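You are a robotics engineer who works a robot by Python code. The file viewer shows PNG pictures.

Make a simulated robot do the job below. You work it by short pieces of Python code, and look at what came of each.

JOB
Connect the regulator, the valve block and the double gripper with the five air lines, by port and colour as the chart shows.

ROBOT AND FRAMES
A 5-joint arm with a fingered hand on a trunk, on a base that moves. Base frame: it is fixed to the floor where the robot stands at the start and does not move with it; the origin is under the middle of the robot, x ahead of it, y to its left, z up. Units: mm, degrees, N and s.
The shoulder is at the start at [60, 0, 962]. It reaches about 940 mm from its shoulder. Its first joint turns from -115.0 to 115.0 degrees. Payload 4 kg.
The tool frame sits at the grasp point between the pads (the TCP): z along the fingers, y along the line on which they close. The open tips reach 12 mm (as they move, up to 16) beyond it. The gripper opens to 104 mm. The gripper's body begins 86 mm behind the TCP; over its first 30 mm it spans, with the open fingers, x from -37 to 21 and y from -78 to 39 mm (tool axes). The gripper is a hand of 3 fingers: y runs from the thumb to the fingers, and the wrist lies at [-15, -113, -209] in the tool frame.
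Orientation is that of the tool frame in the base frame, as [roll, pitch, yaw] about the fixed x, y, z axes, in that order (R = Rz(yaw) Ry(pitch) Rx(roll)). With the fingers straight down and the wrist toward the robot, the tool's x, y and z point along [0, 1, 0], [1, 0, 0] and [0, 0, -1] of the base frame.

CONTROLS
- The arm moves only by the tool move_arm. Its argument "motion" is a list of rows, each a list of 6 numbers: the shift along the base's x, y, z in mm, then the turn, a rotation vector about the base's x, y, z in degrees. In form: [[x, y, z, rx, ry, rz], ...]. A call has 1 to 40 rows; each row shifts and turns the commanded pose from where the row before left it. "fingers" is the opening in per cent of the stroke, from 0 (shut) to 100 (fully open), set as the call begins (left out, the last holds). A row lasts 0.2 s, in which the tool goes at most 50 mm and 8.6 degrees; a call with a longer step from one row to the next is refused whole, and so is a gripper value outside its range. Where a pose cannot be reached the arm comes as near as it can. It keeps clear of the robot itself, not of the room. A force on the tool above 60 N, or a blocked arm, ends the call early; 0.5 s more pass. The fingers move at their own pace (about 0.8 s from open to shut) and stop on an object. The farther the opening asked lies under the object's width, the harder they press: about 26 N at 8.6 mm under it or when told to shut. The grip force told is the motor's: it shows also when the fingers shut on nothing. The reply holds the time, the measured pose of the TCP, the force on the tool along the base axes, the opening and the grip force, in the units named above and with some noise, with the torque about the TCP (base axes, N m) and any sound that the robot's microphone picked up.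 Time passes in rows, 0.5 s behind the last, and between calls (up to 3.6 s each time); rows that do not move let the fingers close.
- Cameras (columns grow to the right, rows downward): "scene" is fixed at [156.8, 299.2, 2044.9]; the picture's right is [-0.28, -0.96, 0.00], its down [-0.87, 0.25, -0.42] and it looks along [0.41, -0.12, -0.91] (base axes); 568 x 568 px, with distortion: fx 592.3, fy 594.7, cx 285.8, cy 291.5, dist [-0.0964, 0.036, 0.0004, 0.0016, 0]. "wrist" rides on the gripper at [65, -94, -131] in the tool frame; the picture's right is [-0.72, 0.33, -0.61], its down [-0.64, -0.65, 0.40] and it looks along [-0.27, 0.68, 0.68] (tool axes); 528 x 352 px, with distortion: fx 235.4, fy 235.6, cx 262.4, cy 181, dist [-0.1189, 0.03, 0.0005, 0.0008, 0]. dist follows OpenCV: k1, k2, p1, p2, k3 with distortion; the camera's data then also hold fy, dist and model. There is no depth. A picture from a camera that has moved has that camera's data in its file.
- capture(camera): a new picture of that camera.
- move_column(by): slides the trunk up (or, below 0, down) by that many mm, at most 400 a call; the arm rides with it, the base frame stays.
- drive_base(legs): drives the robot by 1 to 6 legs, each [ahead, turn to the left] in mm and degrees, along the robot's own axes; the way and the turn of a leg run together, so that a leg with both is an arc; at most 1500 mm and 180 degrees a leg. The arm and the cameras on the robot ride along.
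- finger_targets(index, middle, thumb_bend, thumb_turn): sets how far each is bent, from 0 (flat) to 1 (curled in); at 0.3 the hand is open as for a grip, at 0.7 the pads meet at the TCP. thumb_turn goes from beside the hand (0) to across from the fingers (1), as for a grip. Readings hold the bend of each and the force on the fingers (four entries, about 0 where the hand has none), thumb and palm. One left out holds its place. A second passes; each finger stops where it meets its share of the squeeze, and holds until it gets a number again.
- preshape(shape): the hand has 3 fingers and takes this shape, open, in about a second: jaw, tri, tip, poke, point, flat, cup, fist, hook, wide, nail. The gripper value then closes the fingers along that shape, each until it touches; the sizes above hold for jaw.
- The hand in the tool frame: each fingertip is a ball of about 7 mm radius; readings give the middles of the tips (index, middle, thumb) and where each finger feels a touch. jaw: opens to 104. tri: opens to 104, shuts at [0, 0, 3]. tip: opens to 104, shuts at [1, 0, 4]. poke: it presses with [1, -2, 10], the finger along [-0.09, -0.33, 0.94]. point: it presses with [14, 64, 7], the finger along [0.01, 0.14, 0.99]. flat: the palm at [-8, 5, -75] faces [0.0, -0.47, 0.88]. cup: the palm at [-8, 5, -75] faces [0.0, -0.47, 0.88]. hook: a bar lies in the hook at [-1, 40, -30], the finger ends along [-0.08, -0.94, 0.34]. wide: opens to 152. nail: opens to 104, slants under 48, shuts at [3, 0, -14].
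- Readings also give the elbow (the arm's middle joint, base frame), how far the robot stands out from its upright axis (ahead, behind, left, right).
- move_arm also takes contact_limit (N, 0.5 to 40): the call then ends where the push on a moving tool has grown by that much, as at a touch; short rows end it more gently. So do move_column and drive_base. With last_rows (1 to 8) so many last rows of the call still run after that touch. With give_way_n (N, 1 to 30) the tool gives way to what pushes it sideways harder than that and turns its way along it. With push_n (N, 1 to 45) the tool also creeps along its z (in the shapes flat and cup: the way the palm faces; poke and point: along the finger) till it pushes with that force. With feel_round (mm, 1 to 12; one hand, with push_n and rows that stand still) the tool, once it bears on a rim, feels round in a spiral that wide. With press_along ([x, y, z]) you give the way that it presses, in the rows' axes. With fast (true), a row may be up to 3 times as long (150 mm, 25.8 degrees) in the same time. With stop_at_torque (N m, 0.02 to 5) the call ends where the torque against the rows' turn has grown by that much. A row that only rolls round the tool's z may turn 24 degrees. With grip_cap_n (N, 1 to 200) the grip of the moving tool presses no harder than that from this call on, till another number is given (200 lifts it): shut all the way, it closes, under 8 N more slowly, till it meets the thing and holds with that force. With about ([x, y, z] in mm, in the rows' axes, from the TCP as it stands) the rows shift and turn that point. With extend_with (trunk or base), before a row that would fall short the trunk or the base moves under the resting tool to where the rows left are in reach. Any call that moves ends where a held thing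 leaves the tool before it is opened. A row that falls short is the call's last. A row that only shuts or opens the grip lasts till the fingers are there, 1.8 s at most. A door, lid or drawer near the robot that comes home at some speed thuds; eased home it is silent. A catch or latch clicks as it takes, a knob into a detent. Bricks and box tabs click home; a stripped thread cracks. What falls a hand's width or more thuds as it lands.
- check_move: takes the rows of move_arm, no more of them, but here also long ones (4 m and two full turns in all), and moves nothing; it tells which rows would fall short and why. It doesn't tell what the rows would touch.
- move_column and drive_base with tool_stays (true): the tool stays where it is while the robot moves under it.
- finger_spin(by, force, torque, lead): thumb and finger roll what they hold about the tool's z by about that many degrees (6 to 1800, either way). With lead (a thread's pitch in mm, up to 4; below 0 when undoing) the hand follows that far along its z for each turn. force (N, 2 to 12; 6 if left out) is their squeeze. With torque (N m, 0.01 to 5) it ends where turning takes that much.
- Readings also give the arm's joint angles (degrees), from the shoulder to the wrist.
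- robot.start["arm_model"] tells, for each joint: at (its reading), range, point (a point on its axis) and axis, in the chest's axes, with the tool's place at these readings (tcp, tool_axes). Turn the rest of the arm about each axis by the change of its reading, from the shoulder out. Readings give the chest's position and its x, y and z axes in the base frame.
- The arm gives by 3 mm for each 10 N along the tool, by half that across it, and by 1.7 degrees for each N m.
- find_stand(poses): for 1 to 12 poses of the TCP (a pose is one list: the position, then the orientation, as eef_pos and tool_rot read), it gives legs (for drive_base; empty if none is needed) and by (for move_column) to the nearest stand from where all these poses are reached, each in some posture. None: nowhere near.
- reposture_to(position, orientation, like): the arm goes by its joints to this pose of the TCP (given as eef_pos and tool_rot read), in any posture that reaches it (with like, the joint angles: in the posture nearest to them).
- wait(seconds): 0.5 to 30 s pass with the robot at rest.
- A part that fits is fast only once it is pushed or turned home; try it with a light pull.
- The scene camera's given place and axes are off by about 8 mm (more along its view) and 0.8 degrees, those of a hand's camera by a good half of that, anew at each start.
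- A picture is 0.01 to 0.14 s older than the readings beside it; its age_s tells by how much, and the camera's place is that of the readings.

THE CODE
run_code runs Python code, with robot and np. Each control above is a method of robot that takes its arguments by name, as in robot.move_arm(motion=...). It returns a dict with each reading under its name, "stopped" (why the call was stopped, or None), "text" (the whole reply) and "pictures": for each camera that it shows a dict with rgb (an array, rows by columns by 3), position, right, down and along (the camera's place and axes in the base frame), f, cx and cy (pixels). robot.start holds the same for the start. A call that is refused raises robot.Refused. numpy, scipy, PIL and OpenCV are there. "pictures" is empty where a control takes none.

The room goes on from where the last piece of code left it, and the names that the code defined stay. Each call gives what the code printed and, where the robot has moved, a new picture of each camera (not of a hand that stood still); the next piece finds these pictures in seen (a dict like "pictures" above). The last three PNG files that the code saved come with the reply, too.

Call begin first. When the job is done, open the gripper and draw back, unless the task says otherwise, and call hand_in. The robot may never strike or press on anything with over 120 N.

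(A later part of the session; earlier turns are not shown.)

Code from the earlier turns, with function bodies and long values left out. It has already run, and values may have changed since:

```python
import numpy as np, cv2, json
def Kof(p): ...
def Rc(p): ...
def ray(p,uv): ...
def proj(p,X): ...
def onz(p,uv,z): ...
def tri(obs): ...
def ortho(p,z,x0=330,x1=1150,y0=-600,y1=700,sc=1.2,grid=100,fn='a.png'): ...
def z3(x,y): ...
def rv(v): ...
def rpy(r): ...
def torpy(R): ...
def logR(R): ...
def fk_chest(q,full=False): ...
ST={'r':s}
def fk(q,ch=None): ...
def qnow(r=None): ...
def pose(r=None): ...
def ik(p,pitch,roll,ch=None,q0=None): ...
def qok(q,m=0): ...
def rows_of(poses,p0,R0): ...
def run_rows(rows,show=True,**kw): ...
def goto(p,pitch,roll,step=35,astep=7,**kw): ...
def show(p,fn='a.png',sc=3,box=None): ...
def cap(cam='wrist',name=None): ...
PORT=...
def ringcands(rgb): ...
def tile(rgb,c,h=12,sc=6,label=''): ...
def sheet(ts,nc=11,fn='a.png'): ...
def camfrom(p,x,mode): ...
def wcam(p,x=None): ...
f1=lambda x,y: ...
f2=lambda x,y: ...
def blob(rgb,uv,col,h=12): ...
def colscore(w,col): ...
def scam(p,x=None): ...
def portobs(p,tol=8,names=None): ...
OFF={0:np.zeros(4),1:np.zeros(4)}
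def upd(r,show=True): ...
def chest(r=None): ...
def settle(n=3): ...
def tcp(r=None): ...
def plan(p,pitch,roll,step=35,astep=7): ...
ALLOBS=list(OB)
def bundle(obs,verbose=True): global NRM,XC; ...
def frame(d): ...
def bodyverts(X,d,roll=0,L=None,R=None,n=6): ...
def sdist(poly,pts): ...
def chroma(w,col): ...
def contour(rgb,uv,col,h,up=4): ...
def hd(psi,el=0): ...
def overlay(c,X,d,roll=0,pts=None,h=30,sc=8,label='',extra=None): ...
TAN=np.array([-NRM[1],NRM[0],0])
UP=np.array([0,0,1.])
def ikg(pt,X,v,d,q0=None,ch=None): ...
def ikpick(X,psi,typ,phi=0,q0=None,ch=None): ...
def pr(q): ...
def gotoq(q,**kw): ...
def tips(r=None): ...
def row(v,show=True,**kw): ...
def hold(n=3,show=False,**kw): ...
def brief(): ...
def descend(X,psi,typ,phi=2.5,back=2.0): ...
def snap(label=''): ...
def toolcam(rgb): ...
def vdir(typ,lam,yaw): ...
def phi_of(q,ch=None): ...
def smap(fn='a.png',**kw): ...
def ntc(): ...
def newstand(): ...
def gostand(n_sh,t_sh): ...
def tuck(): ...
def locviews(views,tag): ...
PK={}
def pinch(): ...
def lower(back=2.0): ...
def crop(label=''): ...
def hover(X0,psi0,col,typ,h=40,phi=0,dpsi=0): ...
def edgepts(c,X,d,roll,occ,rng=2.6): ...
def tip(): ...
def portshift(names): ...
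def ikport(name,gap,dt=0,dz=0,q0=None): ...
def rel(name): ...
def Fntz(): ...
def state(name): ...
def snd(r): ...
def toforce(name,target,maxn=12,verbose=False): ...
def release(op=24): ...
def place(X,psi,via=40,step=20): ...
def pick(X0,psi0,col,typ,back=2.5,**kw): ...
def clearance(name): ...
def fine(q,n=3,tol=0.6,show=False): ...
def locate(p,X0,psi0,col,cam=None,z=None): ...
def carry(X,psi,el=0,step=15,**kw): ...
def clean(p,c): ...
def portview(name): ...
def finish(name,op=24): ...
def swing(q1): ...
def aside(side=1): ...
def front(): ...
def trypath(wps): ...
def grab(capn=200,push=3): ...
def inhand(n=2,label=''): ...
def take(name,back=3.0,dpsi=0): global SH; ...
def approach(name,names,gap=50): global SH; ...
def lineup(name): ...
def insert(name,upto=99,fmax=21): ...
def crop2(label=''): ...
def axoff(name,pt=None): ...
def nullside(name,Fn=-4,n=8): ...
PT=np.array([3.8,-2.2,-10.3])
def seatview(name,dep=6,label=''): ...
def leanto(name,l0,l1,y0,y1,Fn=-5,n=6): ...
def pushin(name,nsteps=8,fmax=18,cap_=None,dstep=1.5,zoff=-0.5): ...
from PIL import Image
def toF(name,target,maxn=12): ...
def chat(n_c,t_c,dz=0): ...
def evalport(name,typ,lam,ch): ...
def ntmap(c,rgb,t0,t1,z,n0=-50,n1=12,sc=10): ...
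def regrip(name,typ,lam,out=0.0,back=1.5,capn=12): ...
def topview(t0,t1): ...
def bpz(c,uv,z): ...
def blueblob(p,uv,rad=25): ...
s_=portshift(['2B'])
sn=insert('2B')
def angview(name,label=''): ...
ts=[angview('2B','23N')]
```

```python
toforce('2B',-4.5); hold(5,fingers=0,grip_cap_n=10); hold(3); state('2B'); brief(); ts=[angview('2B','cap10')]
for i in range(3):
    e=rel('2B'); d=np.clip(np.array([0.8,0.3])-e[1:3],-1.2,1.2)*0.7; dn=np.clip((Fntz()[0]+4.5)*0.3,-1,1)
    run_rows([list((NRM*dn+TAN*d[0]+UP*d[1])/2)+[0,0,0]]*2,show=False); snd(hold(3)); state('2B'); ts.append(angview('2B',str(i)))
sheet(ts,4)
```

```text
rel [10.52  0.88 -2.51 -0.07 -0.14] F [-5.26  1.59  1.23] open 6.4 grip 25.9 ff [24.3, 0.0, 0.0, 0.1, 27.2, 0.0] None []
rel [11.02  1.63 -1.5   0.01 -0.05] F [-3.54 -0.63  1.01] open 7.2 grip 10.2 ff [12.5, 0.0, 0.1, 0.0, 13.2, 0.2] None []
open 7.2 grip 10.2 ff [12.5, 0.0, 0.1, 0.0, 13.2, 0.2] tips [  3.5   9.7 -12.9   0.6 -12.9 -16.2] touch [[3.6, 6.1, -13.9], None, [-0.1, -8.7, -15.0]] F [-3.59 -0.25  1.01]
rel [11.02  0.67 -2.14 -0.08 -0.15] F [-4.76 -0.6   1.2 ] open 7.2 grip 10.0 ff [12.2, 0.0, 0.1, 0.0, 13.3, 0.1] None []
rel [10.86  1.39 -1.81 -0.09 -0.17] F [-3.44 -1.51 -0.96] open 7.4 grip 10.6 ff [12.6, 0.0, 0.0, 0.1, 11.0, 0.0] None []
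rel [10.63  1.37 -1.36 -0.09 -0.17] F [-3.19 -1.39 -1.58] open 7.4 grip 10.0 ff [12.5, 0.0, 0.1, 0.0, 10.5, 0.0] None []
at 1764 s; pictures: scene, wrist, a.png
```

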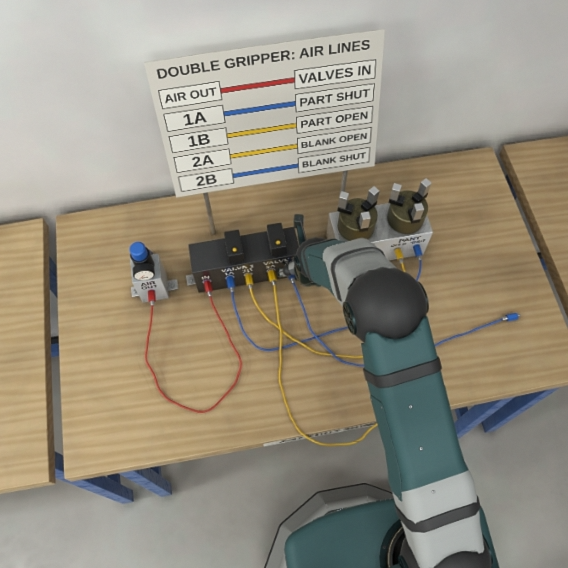

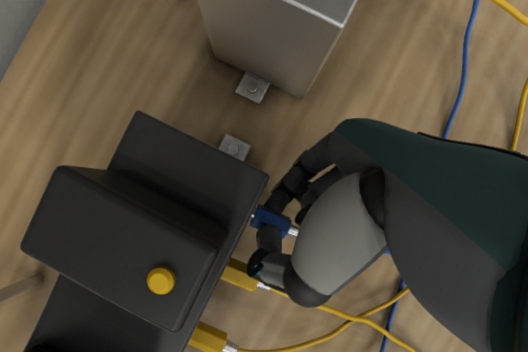

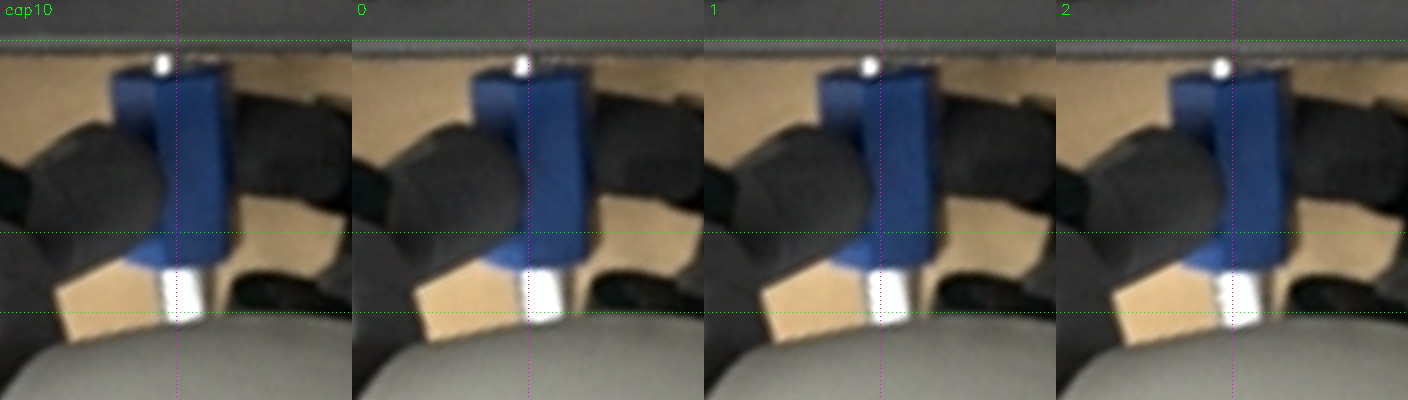

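```python
PA=np.array([2.2,-1.3,-12.5]); print('axoff',axoff('2B',PA)); ts=[]
e0=axoff('2B',PA)
for y in (-2.5,-4.5,-6.5):
    v=vdir('A',20,y); e=axoff('2B',PA); F=Fntz()
    X=PORT['2B']+NRM*(e[0]+np.clip((F[0]+4)*0.25,-1,1))+TAN*(e[1]+0.15*F[1])+UP*(e[2]+0.15*F[2])
    q,er=ikg(PA,X,v,NRM,qnow()); assert er<0.5
    snd(gotoq(q,step=2,astep=1.2,show=False)); snd(hold(3)); print(axoff('2B',PA),Fntz(),ST['r']['gripper_force'],ST['r']['opening']); ts.append(angview('2B',str(y)))
PK['vt']=v; brief(); sheet(ts,3)
```

```text
axoff [-14.58   0.49  -1.75]
[-14.83   0.17  -1.55] [-3.13  0.6  -1.91] 9.8 7.2
[-14.63   0.35  -2.37] [-5.62 -0.93 -0.37] 10.2 7.7
[-14.13   0.56  -0.92] [-3.75 -0.92 -1.78] 9.9 7.7
open 7.7 grip 9.9 ff [11.5, 0.0, 0.1, 0.0, 10.2, 0.0] tips [  3.5   9.1 -13.3  -1.4 -13.5 -16.6] touch [[2.3, 6.2, -13.6], None, [0.2, -7.4, -14.5]] F [-3.83 -0.51 -1.78]
at 1769 s; pictures: scene, wrist, a.png
```

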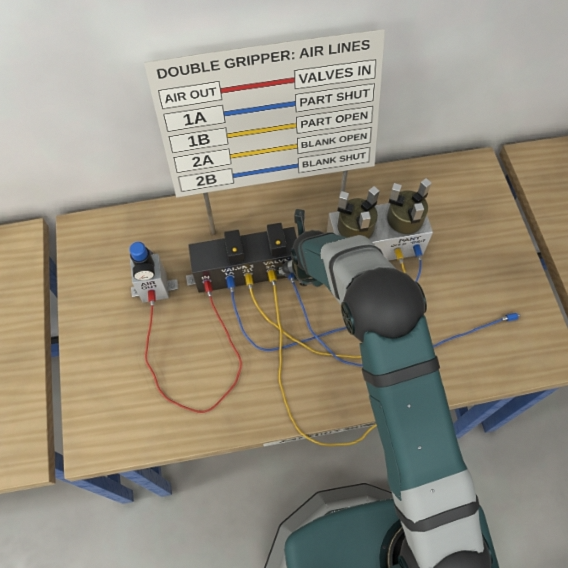

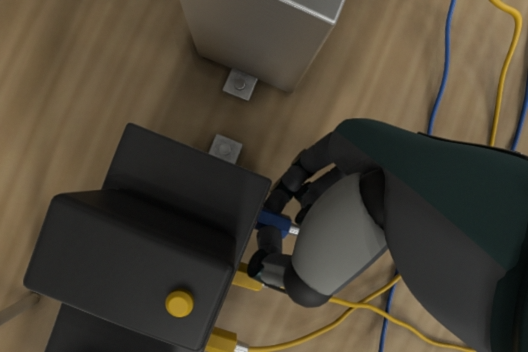

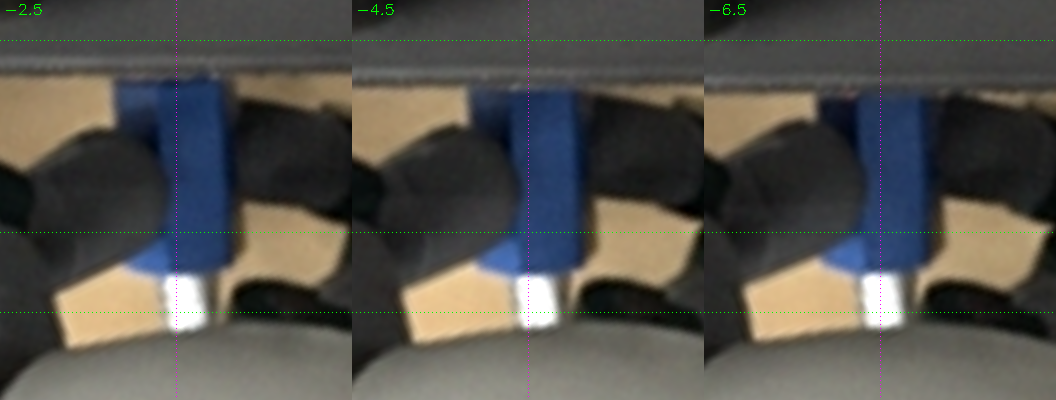

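```python
def pushb(name,pt,nsteps=8,fmax=18,cap_=None,k=0.28,dstep=1.4,views=None):
    snapped=False
    for i in range(nsteps):
        F=Fntz(); y=tcp()[1][:,1]; yd=np.array([y@TAN,y[2]]); tgt=k*(abs(F[0])+2)*yd
        lat=np.clip((F[1:]-tgt)*0.25,-0.8,0.8)
        kw={} if cap_ is None or i>0 else dict(grip_cap_n=cap_)
        r=run_rows([list(NRM*dstep/2+TAN*lat[0]/2+UP*lat[1]/2)+[0,0,0]]*2,show=False,**kw); r2=hold(3)
        if 'snap' in r['text'] or 'snap' in r2['text']: snapped=True; print('SNAP')
        F=Fntz(); ff=r2['finger forces']; print(axoff(name,pt).round(1),F.round(1),'grip %.0f open %.1f'%(ST['r']['gripper_force'],ST['r']['opening']),'ff',ff,r['stopped'] or '')
        if views is not None: views.append(angview(name,'%.0f'%F[0]))
        if ST['r']['opening']<4: print('LOST'); break
        if snapped and -F[0]>15: break
        if -F[0]>fmax or np.linalg.norm(F[1:])>10 or ff[5]>1.5: break
    return snapped
ts=[]; sn=pushb('2B',PA,8,fmax=17,cap_=20,views=ts); brief(); sheet(ts,4)
```

```text
[-13.9  -0.5  -1.7] [-6.9 -1.2 -2.4] grip 20 open 4.9 ff [20.9, 0.0, 0.0, 0.0, 19.5, 0.0] 
[-13.   -0.6  -1. ] [-7.4 -3.4 -2.7] grip 20 open 4.9 ff [21.8, 0.1, 0.0, 0.1, 19.1, 0.1] 
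[-13.4  -0.2  -2.2] [-10.1  -0.9   0.3] grip 20 open 5.1 ff [20.8, 0.0, 0.1, 0.0, 22.1, 0.0] 
[-12.2  -0.1  -3. ] [-13.8  -1.   -1.5] grip 21 open 5.1 ff [20.9, 0.1, 0.1, 0.0, 21.5, 0.0] 
[-11.6   0.2  -2.9] [-16.1   0.4  -0.9] grip 20 open 5.2 ff [21.1, 0.0, 0.0, 0.0, 23.8, 0.0] 
SNAP
[-10.5  -0.1  -3. ] [-14.5  -1.5  -2.2] grip 20 open 5.2 ff [22.8, 0.0, 0.0, 0.1, 22.1, 0.0] 
[-10.5   0.9  -3. ] [-17.2  -3.2  -2.7] grip 20 open 5.0 ff [23.8, 0.0, 0.0, 0.1, 21.0, 0.0] 
open 5.0 grip 20.2 ff [23.8, 0.0, 0.0, 0.1, 21.0, 0.0] tips [  3.8   9.3 -12.8  -1.  -12.9 -14.9] touch [[3.9, 4.8, -13.5], None, [-0.2, -7.5, -13.8]] F [-17.46  -1.35  -2.71]
at 1779 s; pictures: scene, wrist, a.png
```

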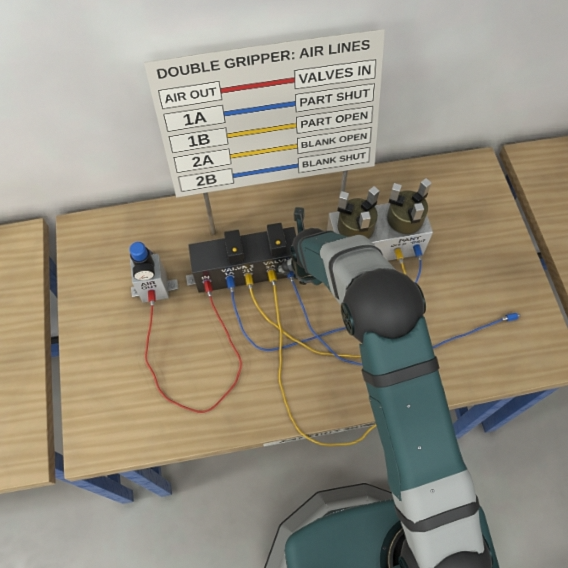

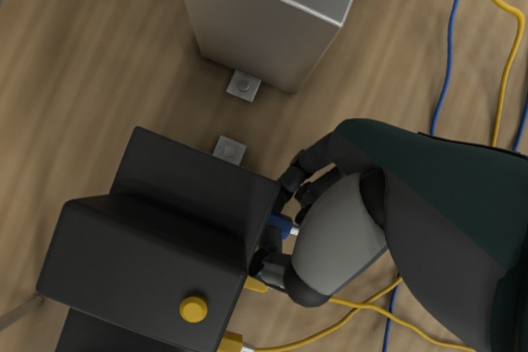

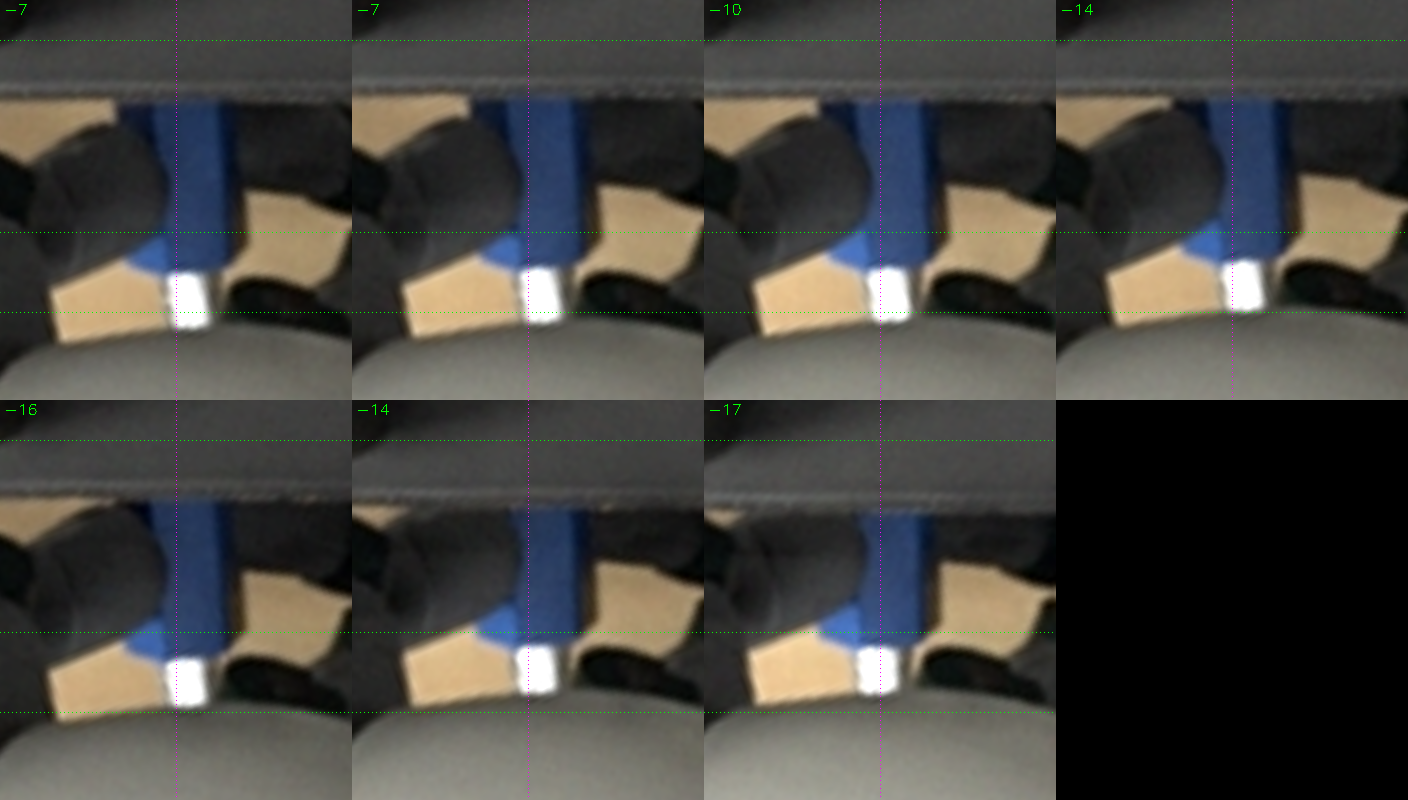

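```python
toF('2B',4); toF('2B',0); release(24); settle(1)
Image.fromarray(topview(340,175)).save('b.png')
```

```text
[-8.8  2.3 -3.4] [-13.4  -2.5  -3.2] open 5.0
[-10.2   1.8  -1.8] [-8.  -1.2 -2. ] open 4.9
[-9.8  2.9 -1.1] [-3.  -0.2 -1.8] open 5.2
[-9.9  2.8 -1.1] [ 2.3 -0.8  0.9] open 5.3
[-9.8  2.7 -1.1] [ 3.  -0.6  0. ] open 4.9
[-9.7  2.7 -1.5] [ 1.8 -1.   0.6] open 4.8
[-9.5  2.9 -0.9] [-1.4  0.1  0.5] open 4.9
[-9.2  1.9 -3.4] [ 1.5 -1.9 -2.8] open 4.9
[-8.9  2.2 -3.6] [ 0.3 -1.7 -0.5] open 4.9
open 26.9 grip 0.1 ff [0.0, 0.1, 0.0, 0.0, 0.0, 0.0] tips [  2.6  20.6 -14.1   2.2 -20.5 -15.2] touch None F [-0.21 -0.49  0.08]
after [ 0.54  0.56 -0.4 ]
at 1795 s; pictures: scene, wrist, b.png
```

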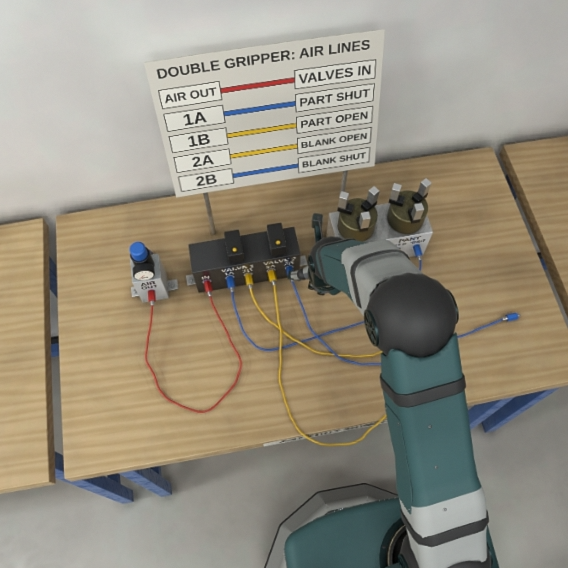

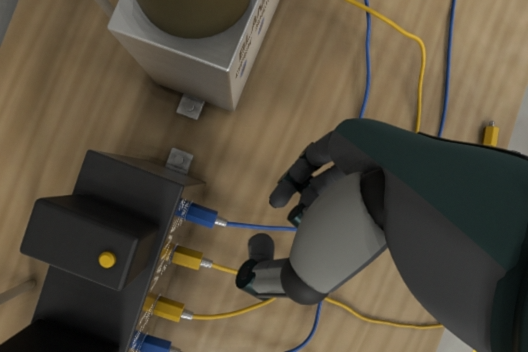

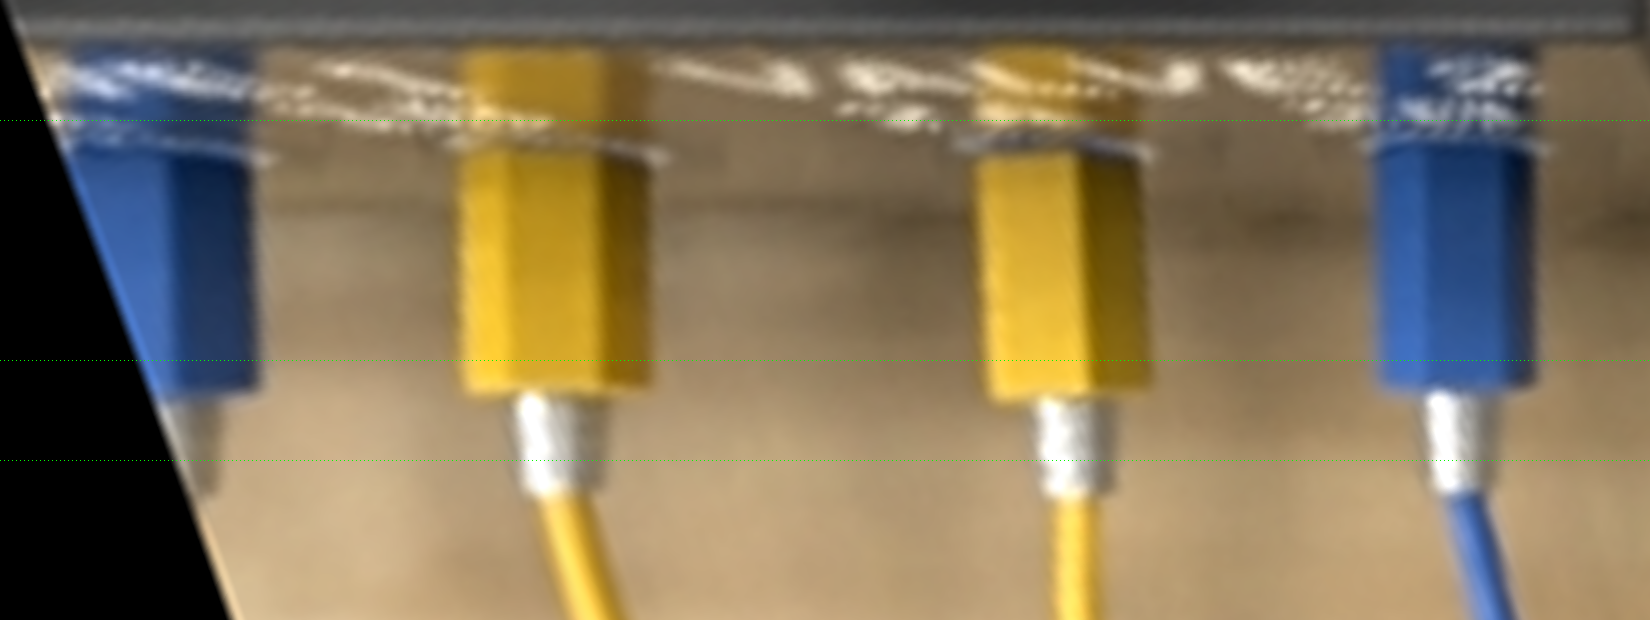

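```python
aside(1); p=smap(x0=300,x1=760,y1=480,sc=1.5)
```

```text
at 1805 s; pictures: scene, wrist, a.png
```

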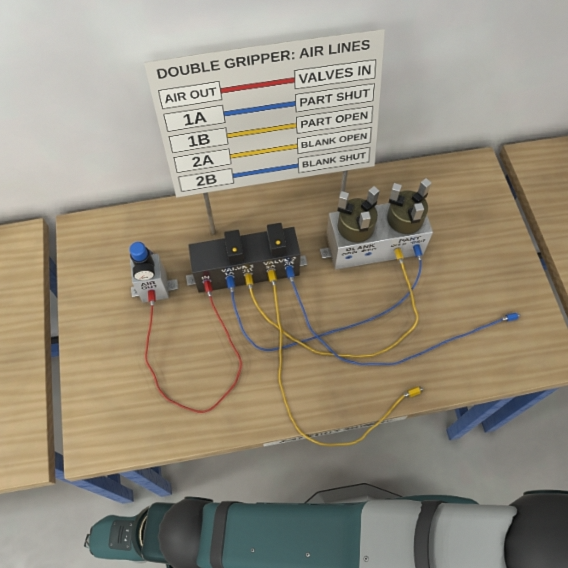

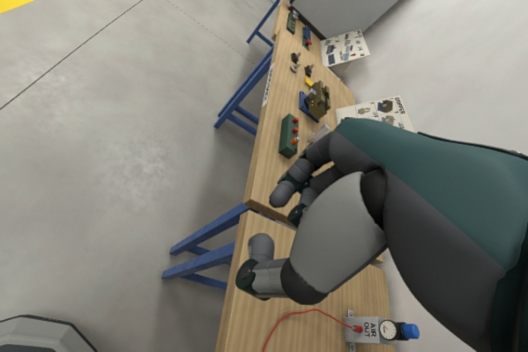

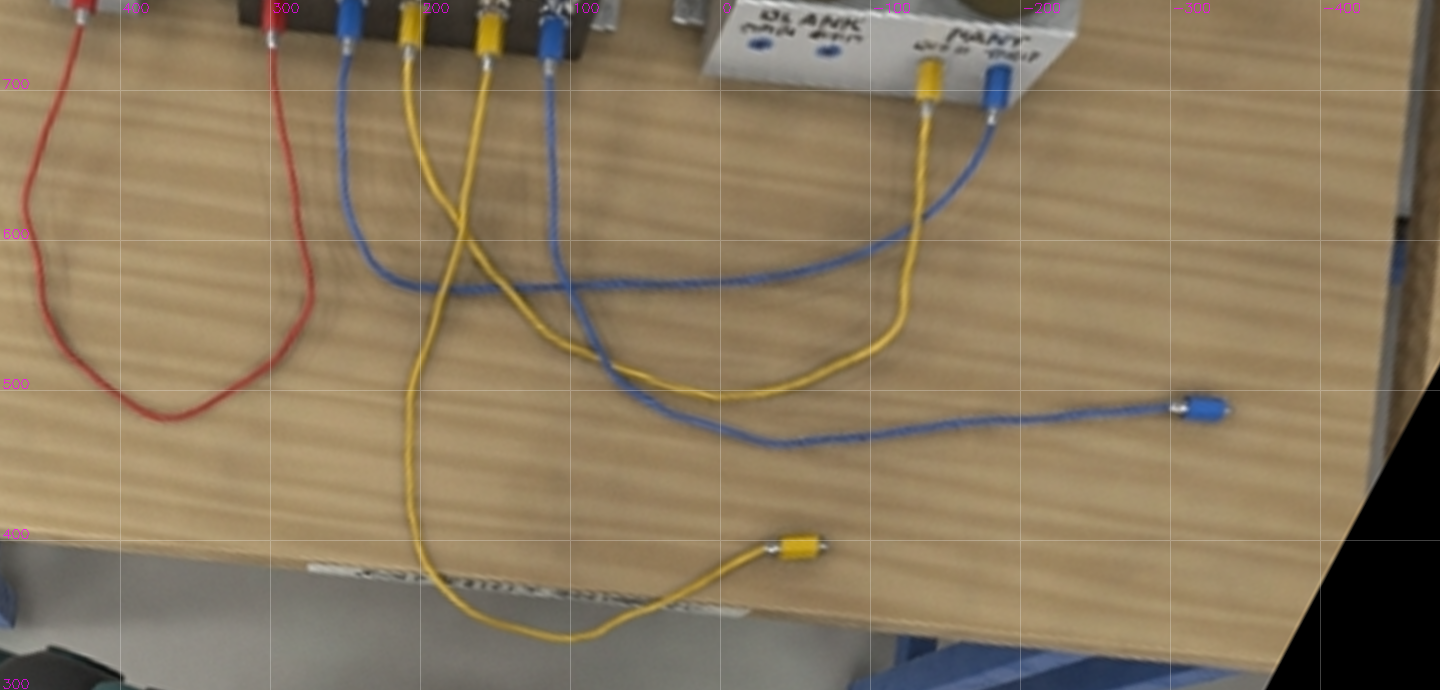

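```python
front(); gostand(90,-18)
locviews([([600,-60,985],140,10),([610,-20,985],138,10)],'s%d_'%ST['stand']); bundle(ALLOBS,False); print(OFF[ST['stand']], ntc())
goto([530,-150,1030],148,0,show=False)
hover([487,-320],-93,'b','B'); sheet(PK['t'],1)
```

```text
t 1819.5 p [ 477.98  -13.83 1171.74] F [0.7, -0.6, -0.2] open 26.8 0.0 q [  0.1  -6.3 133.5  15.6   0.2] stop: None
t 1820.9 p [ 505.31  -12.44 1170.55] F [0.0, 0.9, 0.4] open 26.8 0.1 q [  0.1  -6.3 133.5  15.6   0.2] stop: None
n,t,heading (np.float64(27.842019487286617), np.float64(-12.880747747969133), np.float64(-1.3695194661055228))
s13_0 [('2B', [-9.0, 4.3]), ('g1', [-1.1, -0.1]), ('g2', [-1.1, -0.2])]
s13_1 [('2B', [-7.3, 3.4]), ('g1', [-0.6, -0.9]), ('g2', [-0.6, -0.8])]
[-0.26 -0.71  0.12 -0.03] (np.float64(27.564861202900314), np.float64(-13.621985855184613), np.float64(-1.4155662181827036))
plug [ 485.29 -318.4   867.6 ] psi -92.3 lam 30.5 [ 34.79  53.45 122.11 -42.07 -44.38] 5.625556533877374e-13
at 1834 s; pictures: scene, wrist, a.png
```

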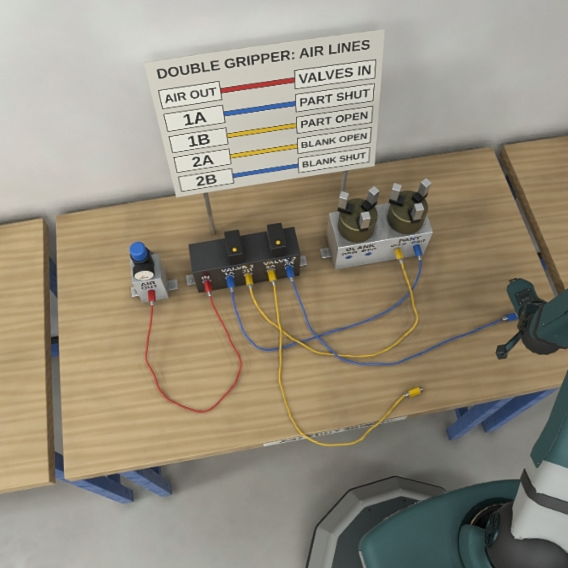

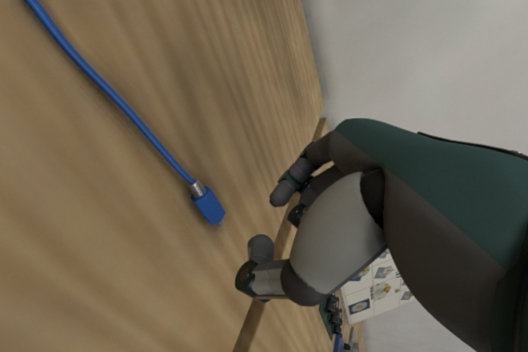

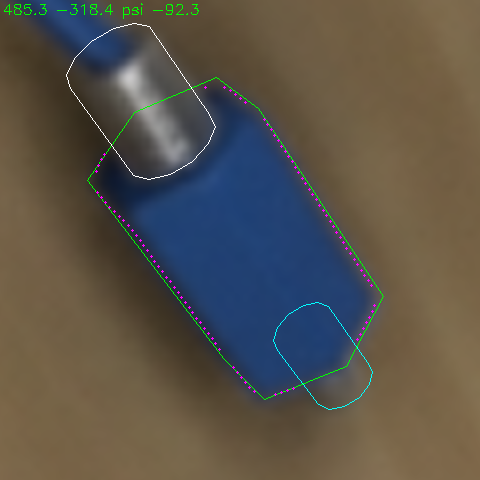

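```python
ok=take('g2',4.0); print(ok)
```

```text
fine err [-0.9  0.1  0.3]
fine err [-0.4 -0.5 -0.2]
open 27.6 grip 0.1 ff [2.3, 0.0, 0.0, 0.0, 0.8, 0.0] tips [  2.4  21.4 -13.8   2.4 -21.1 -15.3] touch [[5.7, 17.4, -6.9], None, [7.6, -17.5, -8.0]] F [-0.47 -0.29  2.83]
pinch-G [ 0.6  -0.34  0.63] None
open 11.6 grip 5.1 ff [5.3, 0.1, 0.0, 0.0, 4.2, 0.0] tips [  3.6  12.  -14.7   1.8 -13.6 -15.2] touch [[3.9, 7.1, -12.1], None, [4.1, -9.0, -12.9]] F [0.31 0.11 2.95]
open 9.2 grip 11.7 ff [10.0, 0.0, 0.1, 0.0, 9.5, 0.0] tips [  2.7  10.8 -13.9   1.6 -14.6 -14.8] touch [[2.9, 5.9, -11.5], None, [2.9, -9.0, -11.4]] F [-0.1  -0.25 -0.21]
in hand (from bench) [ -0.99  -0.75 -12.3 ] [-0.86 -0.    0.5 ]
inhand [ -0.6   -2.13 -10.61  27.15   0.71   7.11] n 62 cost 0.05 tip [-20.08  -1.86  -0.62]
g2 [  -0.81   54.26   90.55   13.25 -100.6 ] 3.407866894780054e-13 phi 37.8
   cam [-124.  -24.  116.]   wrist [-89.  25. 212.]   thenar [-55.  -2.  43.]   pip [-28.  47.  -8.]   mid [-4. 24. 14.]   body [-12.  53.  65.]   body2 [-8. 60. 25.]   body3 [-11.  84.  41.]
True
at 1848 s; pictures: scene, wrist, a.png
```

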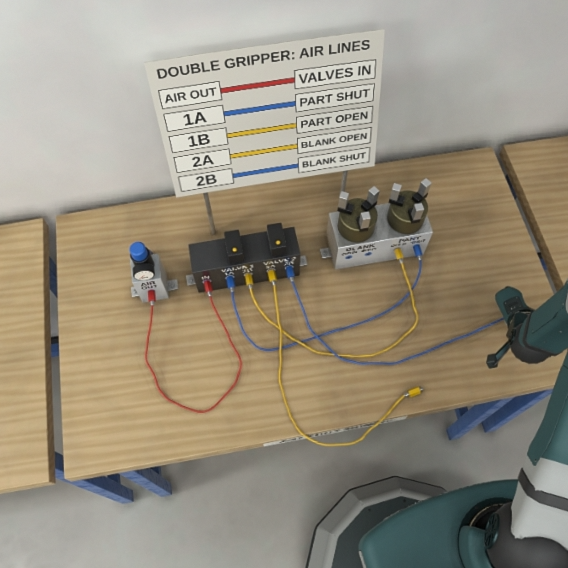

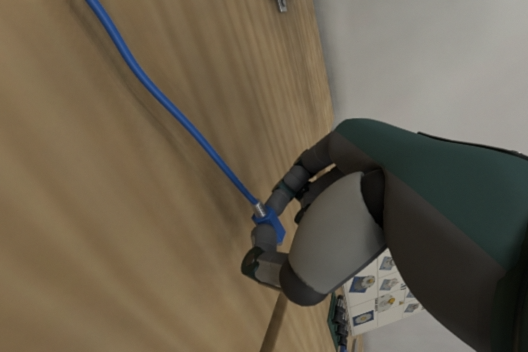

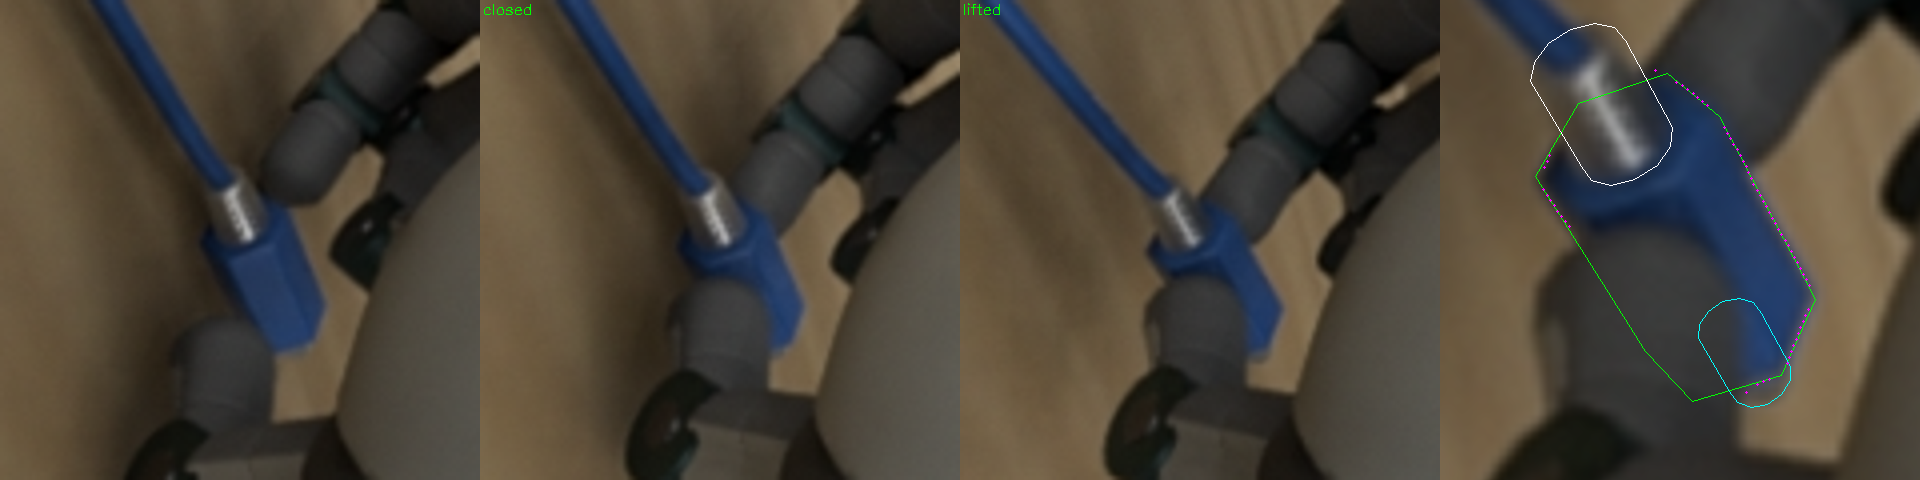

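```python
wps=[([530,-295,915],-75,3),([580,-235,948],-52,8),([615,-165,968],-30,10),([632,-100,962],-14,8),([638,-52,932],-6,2)]
out=trypath(wps); ims=[]
for (q,e) in out:
    assert e<0.5
    r=gotoq(q,step=12,astep=4,show=False); print(r['opening'],r['stopped']); ims.append(cap('scene')['rgb'][220:480,220:568])
t=inhand(); s_=portshift(['g1','g2']); sheet(ims,3); Image.fromarray(np.clip(t*1.5,0,255).astype(np.uint8)).save('b.png')
```

```text
[530, -295, 915] -75 3 [ 29.  45. 117. -17. -57.] pitch 144 e 0.0
[580, -235, 948] -52 8 [ 20.  41. 115. -11. -73.] pitch 145 e 0.0
[615, -165, 968] -30 10 [ 11.  39. 114.  -6. -88.] pitch 147 e 0.0
[632, -100, 962] -14 8 [  4.  40. 112.  -2. -97.] pitch 150 e 0.0
[638, -52, 932] -6 2 [  -1.   45.  106.    4. -100.] pitch 156 e 0.0
9.1 None
9.1 None
9.1 None
9.1 None
9.1 None
inhand [ -0.45  -2.03 -10.67  25.05   1.63   8.49] n 65 cost 0.05 tip [-20.28  -1.41  -1.4 ]
no ports seen
at 1858 s; pictures: scene, wrist, a.png, b.png
```

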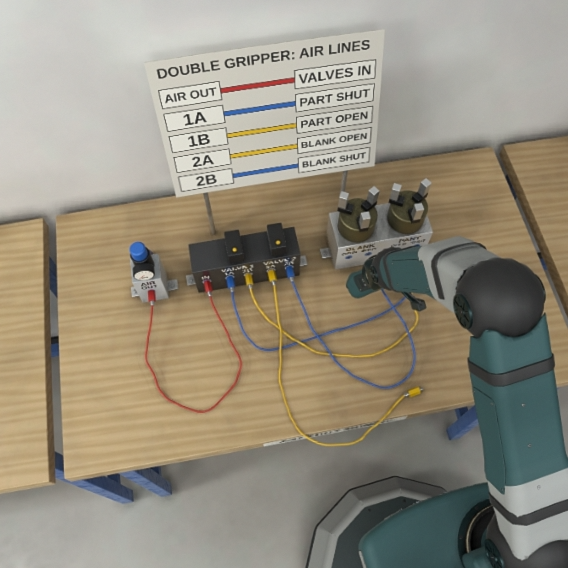

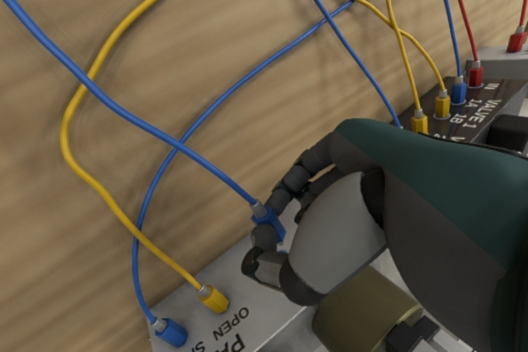

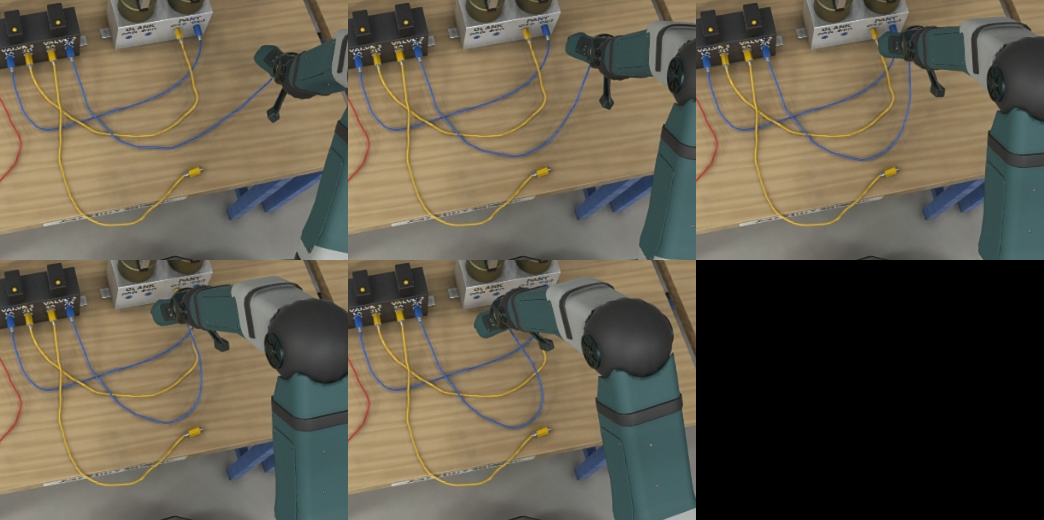

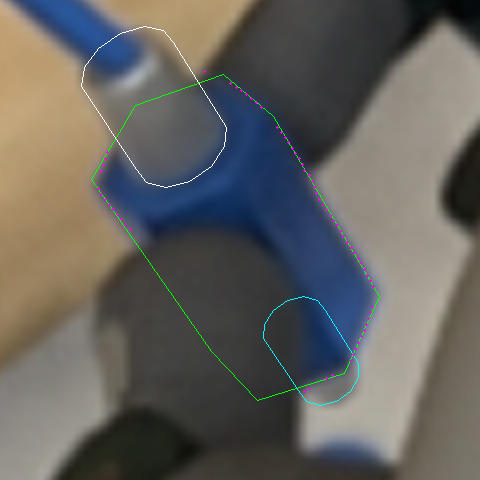

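```python
SH=np.zeros(3); clearance('g2'); lineup('g2'); PK['t'].append(crop('gap4')); sheet([np.clip(x*1.7,0,255).astype(np.uint8) for x in PK['t']],2); print(axoff('g2',PT)); brief()
```

```text
g2 [ -0.77  54.63  89.28  15.19 -98.48] 3.265667553547885e-13 phi 37.2
   cam [-123.  -22.  118.]   wrist [-84.  26. 214.]   thenar [-54.  -1.  44.]   pip [-27.  48.  -7.]   mid [-2. 23. 15.]   body [-9. 52. 65.]   body2 [-5. 59. 26.]   body3 [-8. 83. 42.]
fine err [-0.2  0.2  0.3]
fine err [ 0.2 -0.1 -0.4]
rel [-3.79 -0.09 -0.35  0.07 -0.11] F [-0.21 -0.   -0.03] open 9.0 grip 11.6 ff [10.0, 0.1, 0.0, 0.1, 9.4, 0.0] None []
[-29.38  -1.47  -1.97]
open 9.0 grip 11.6 ff [10.0, 0.1, 0.0, 0.1, 9.4, 0.0] tips [  2.7  10.8 -13.9   3.1 -13.8 -14.3] touch [[2.7, 6.5, -11.0], None, [3.0, -9.6, -11.3]] F [-0.21  0.02 -0.03]
at 1870 s; pictures: scene, wrist, a.png
```

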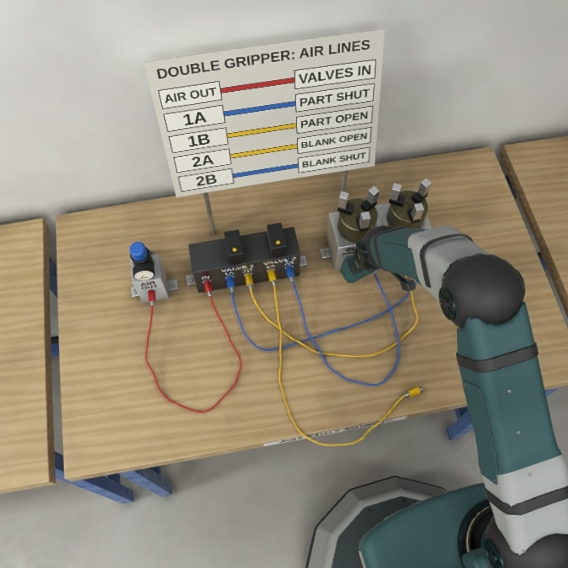

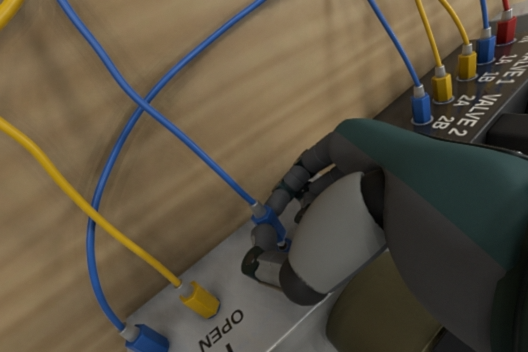

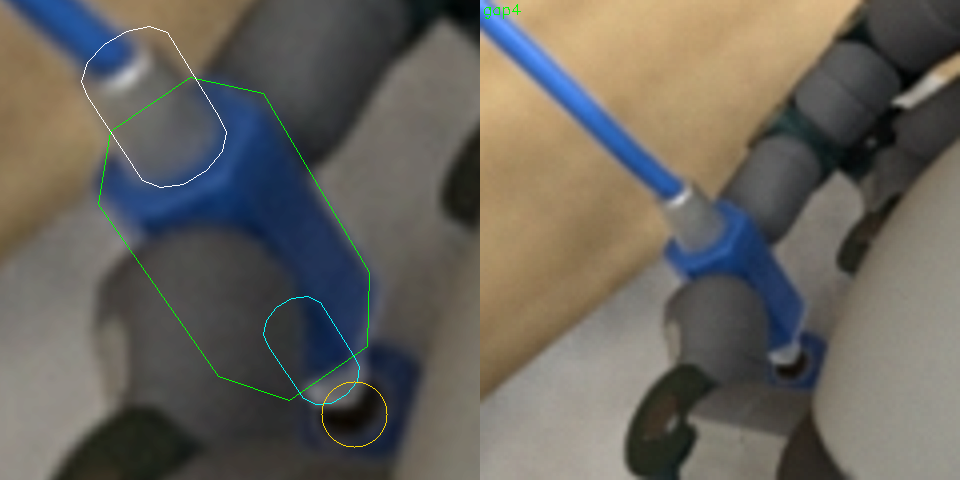

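```python
PT0=PT.copy(); PT=np.array([3.0,-2.1,-10.6]); print(axoff('g2',PT))
run_rows([list(NRM*1.0)+[0,0,0]]*2,show=False); hold(2); print(axoff('g2',PT),Fntz())
sn=pushin('g2',7,fmax=8,cap_=14,zoff=-0.5)
t1=seatview('g2',5,'in'); sheet([t1,cv2.resize(crop('in'),t1.shape[1::-1])],2)
```

```text
[-28.78  -1.03  -1.53]
[-27.53   0.15  -1.26] [ 0.19 -0.2  -0.25]
[-25.1   0.4  -0.7] [-0.2 -0.1  0.1] grip 6 open 8.7 ff [5.6, 0.0, 0.0, 0.0, 5.4, 0.0] 
[-23.9  -0.6  -0.6] [-0.5  0.2 -1.3] grip 6 open 8.6 ff [8.1, 0.0, 0.0, 0.1, 5.7, 0.0] 
[-23.5  -0.6  -1.6] [-1.6 -1.  -1.4] grip 13 open 8.3 ff [13.5, 0.0, 0.1, 0.1, 12.9, 0.0] 
[-22.4   0.6  -0.9] [-4.3 -1.4 -2. ] grip 14 open 8.3 ff [14.0, 0.0, 0.0, 0.0, 13.5, 0.0] 
[-20.7  -0.3  -1. ] [-5.  -0.2 -2.4] grip 14 open 8.9 ff [14.4, 0.0, 0.0, 0.0, 12.6, 0.0] 
[-20.9  -0.3  -1.6] [-6.2 -0.1 -2.3] grip 14 open 9.0 ff [14.5, 0.1, 0.1, 0.0, 12.3, 0.0] 
[-19.7  -0.1  -1.2] [-7.8 -0.5 -2.7] grip 14 open 9.0 ff [14.6, 0.0, 0.1, 0.1, 12.9, 0.0]
at 1881 s; pictures: scene, wrist, a.png
```

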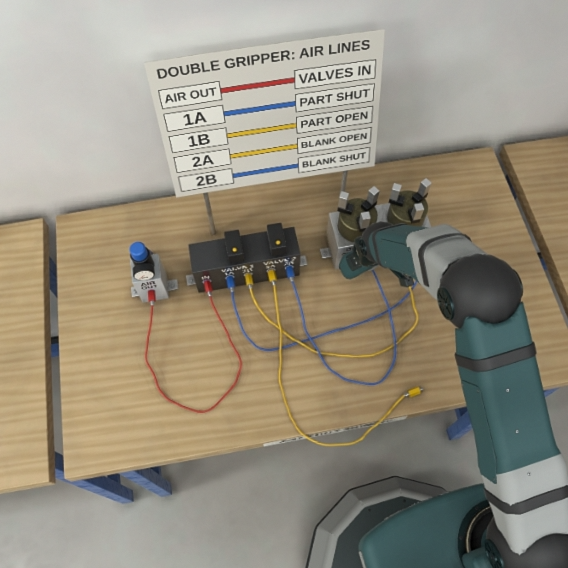

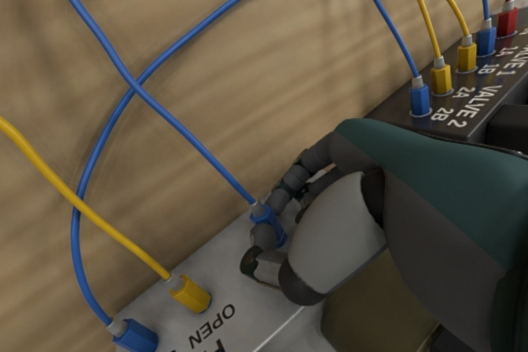

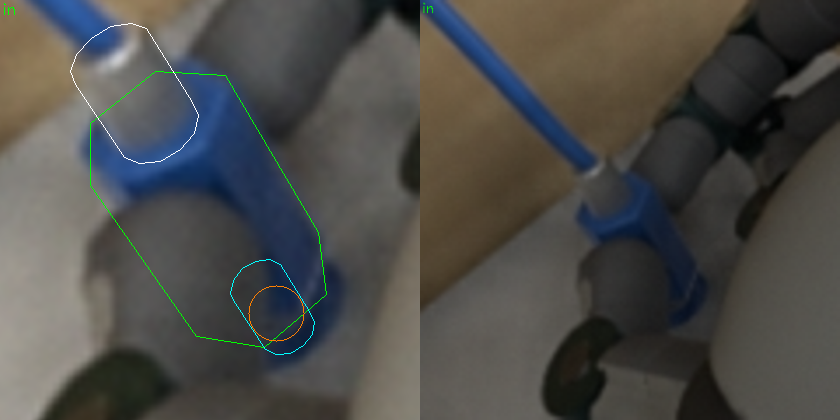

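```python
sn=pushin('g2',2,fmax=12,zoff=-0.2)
if not sn: sn=pushin('g2',7,fmax=17,cap_=18,zoff=-0.2)
t2=seatview('g2',10,'in'); sheet([t1,t2,cv2.resize(crop('in'),t1.shape[1::-1])],3)
```

```text
[-20.9  -1.   -0.9] [-9.4 -0.3 -3.5] grip 14 open 9.0 ff [15.3, 0.0, 0.1, 0.1, 13.6, 0.0] 
[-19.   -0.9   0.1] [-11.3  -1.1  -2.4] grip 14 open 9.3 ff [16.0, 0.0, 0.0, 0.0, 15.3, 0.0] 
[-19.1  -0.9  -1.6] [-12.3  -1.4  -2.7] grip 18 open 9.5 ff [17.6, 0.1, 0.0, 0.1, 18.3, 0.0] 
[-16.   -0.8  -1.1] [-10.5  -2.8  -3.2] grip 18 open 9.5 ff [16.9, 0.1, 0.0, 0.0, 19.2, 0.0] 
SNAP
[-14.3  -0.6  -0.3] [-12.8  -3.3  -5.2] grip 18 open 9.5 ff [17.6, 1.1, 0.0, 0.0, 20.2, 0.1] 
[-12.2  -1.2   0.7] [-14.5  -5.   -3.7] grip 18 open 9.5 ff [17.2, 1.8, 0.0, 0.0, 21.2, 0.0]
at 1888 s; pictures: scene, wrist, a.png
```

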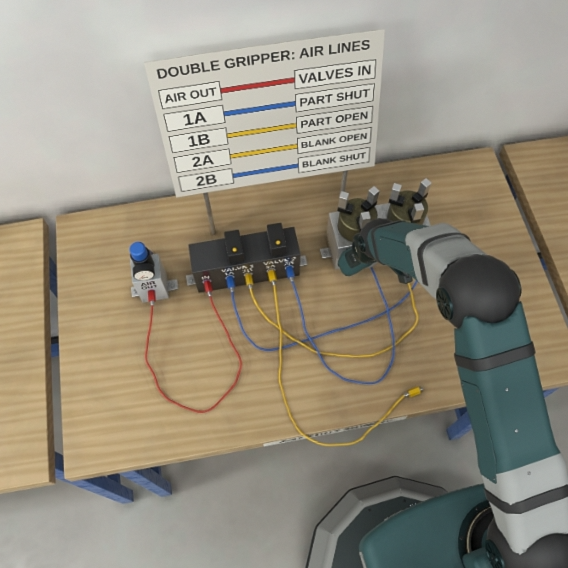

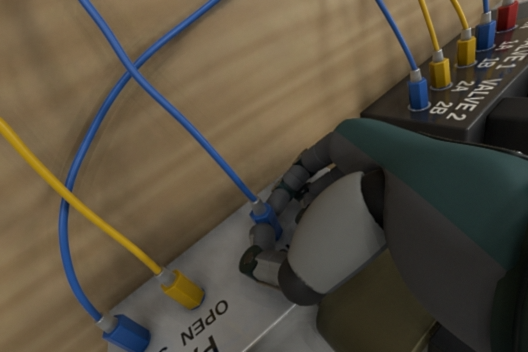

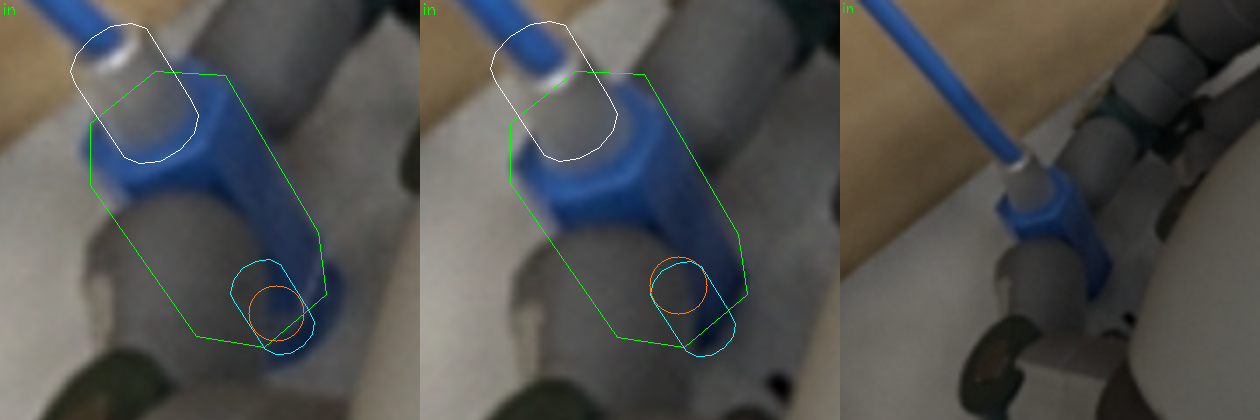

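```python
toF('g2',4.0); toF('g2',0); release(24); settle(1); pw=cap(); Image.fromarray(pw['rgb']).resize((1056,704)).save('w.png')
aside(-1); p=smap(x0=300,x1=760,y1=480,sc=1.5)
```

```text
[-13.    0.1  -1.6] [-8.1 -3.5 -3.8] open 9.4
[-13.8  -1.   -1.4] [-3.9 -2.1 -2.3] open 8.7
[-14.2  -1.8   2.2] [-0.4 -2.7 -3.5] open 8.7
[-15.5  -2.1   1.5] [ 3.6 -3.9 -2.9] open 8.1
[-15.5  -2.1   1.3] [ 0.5 -4.5 -0.7] open 8.2
open 25.6 grip 0.1 ff [0.0, 0.0, 0.0, 0.0, 0.0, 0.0] tips [  2.1  19.5 -13.8   1.9 -21.3 -15.2] touch None F [ 0.13 -0.32  0.02]
after [ 0.01 -0.1  -0.5 ]
at 1910 s; pictures: scene, wrist, w.png, a.png
```

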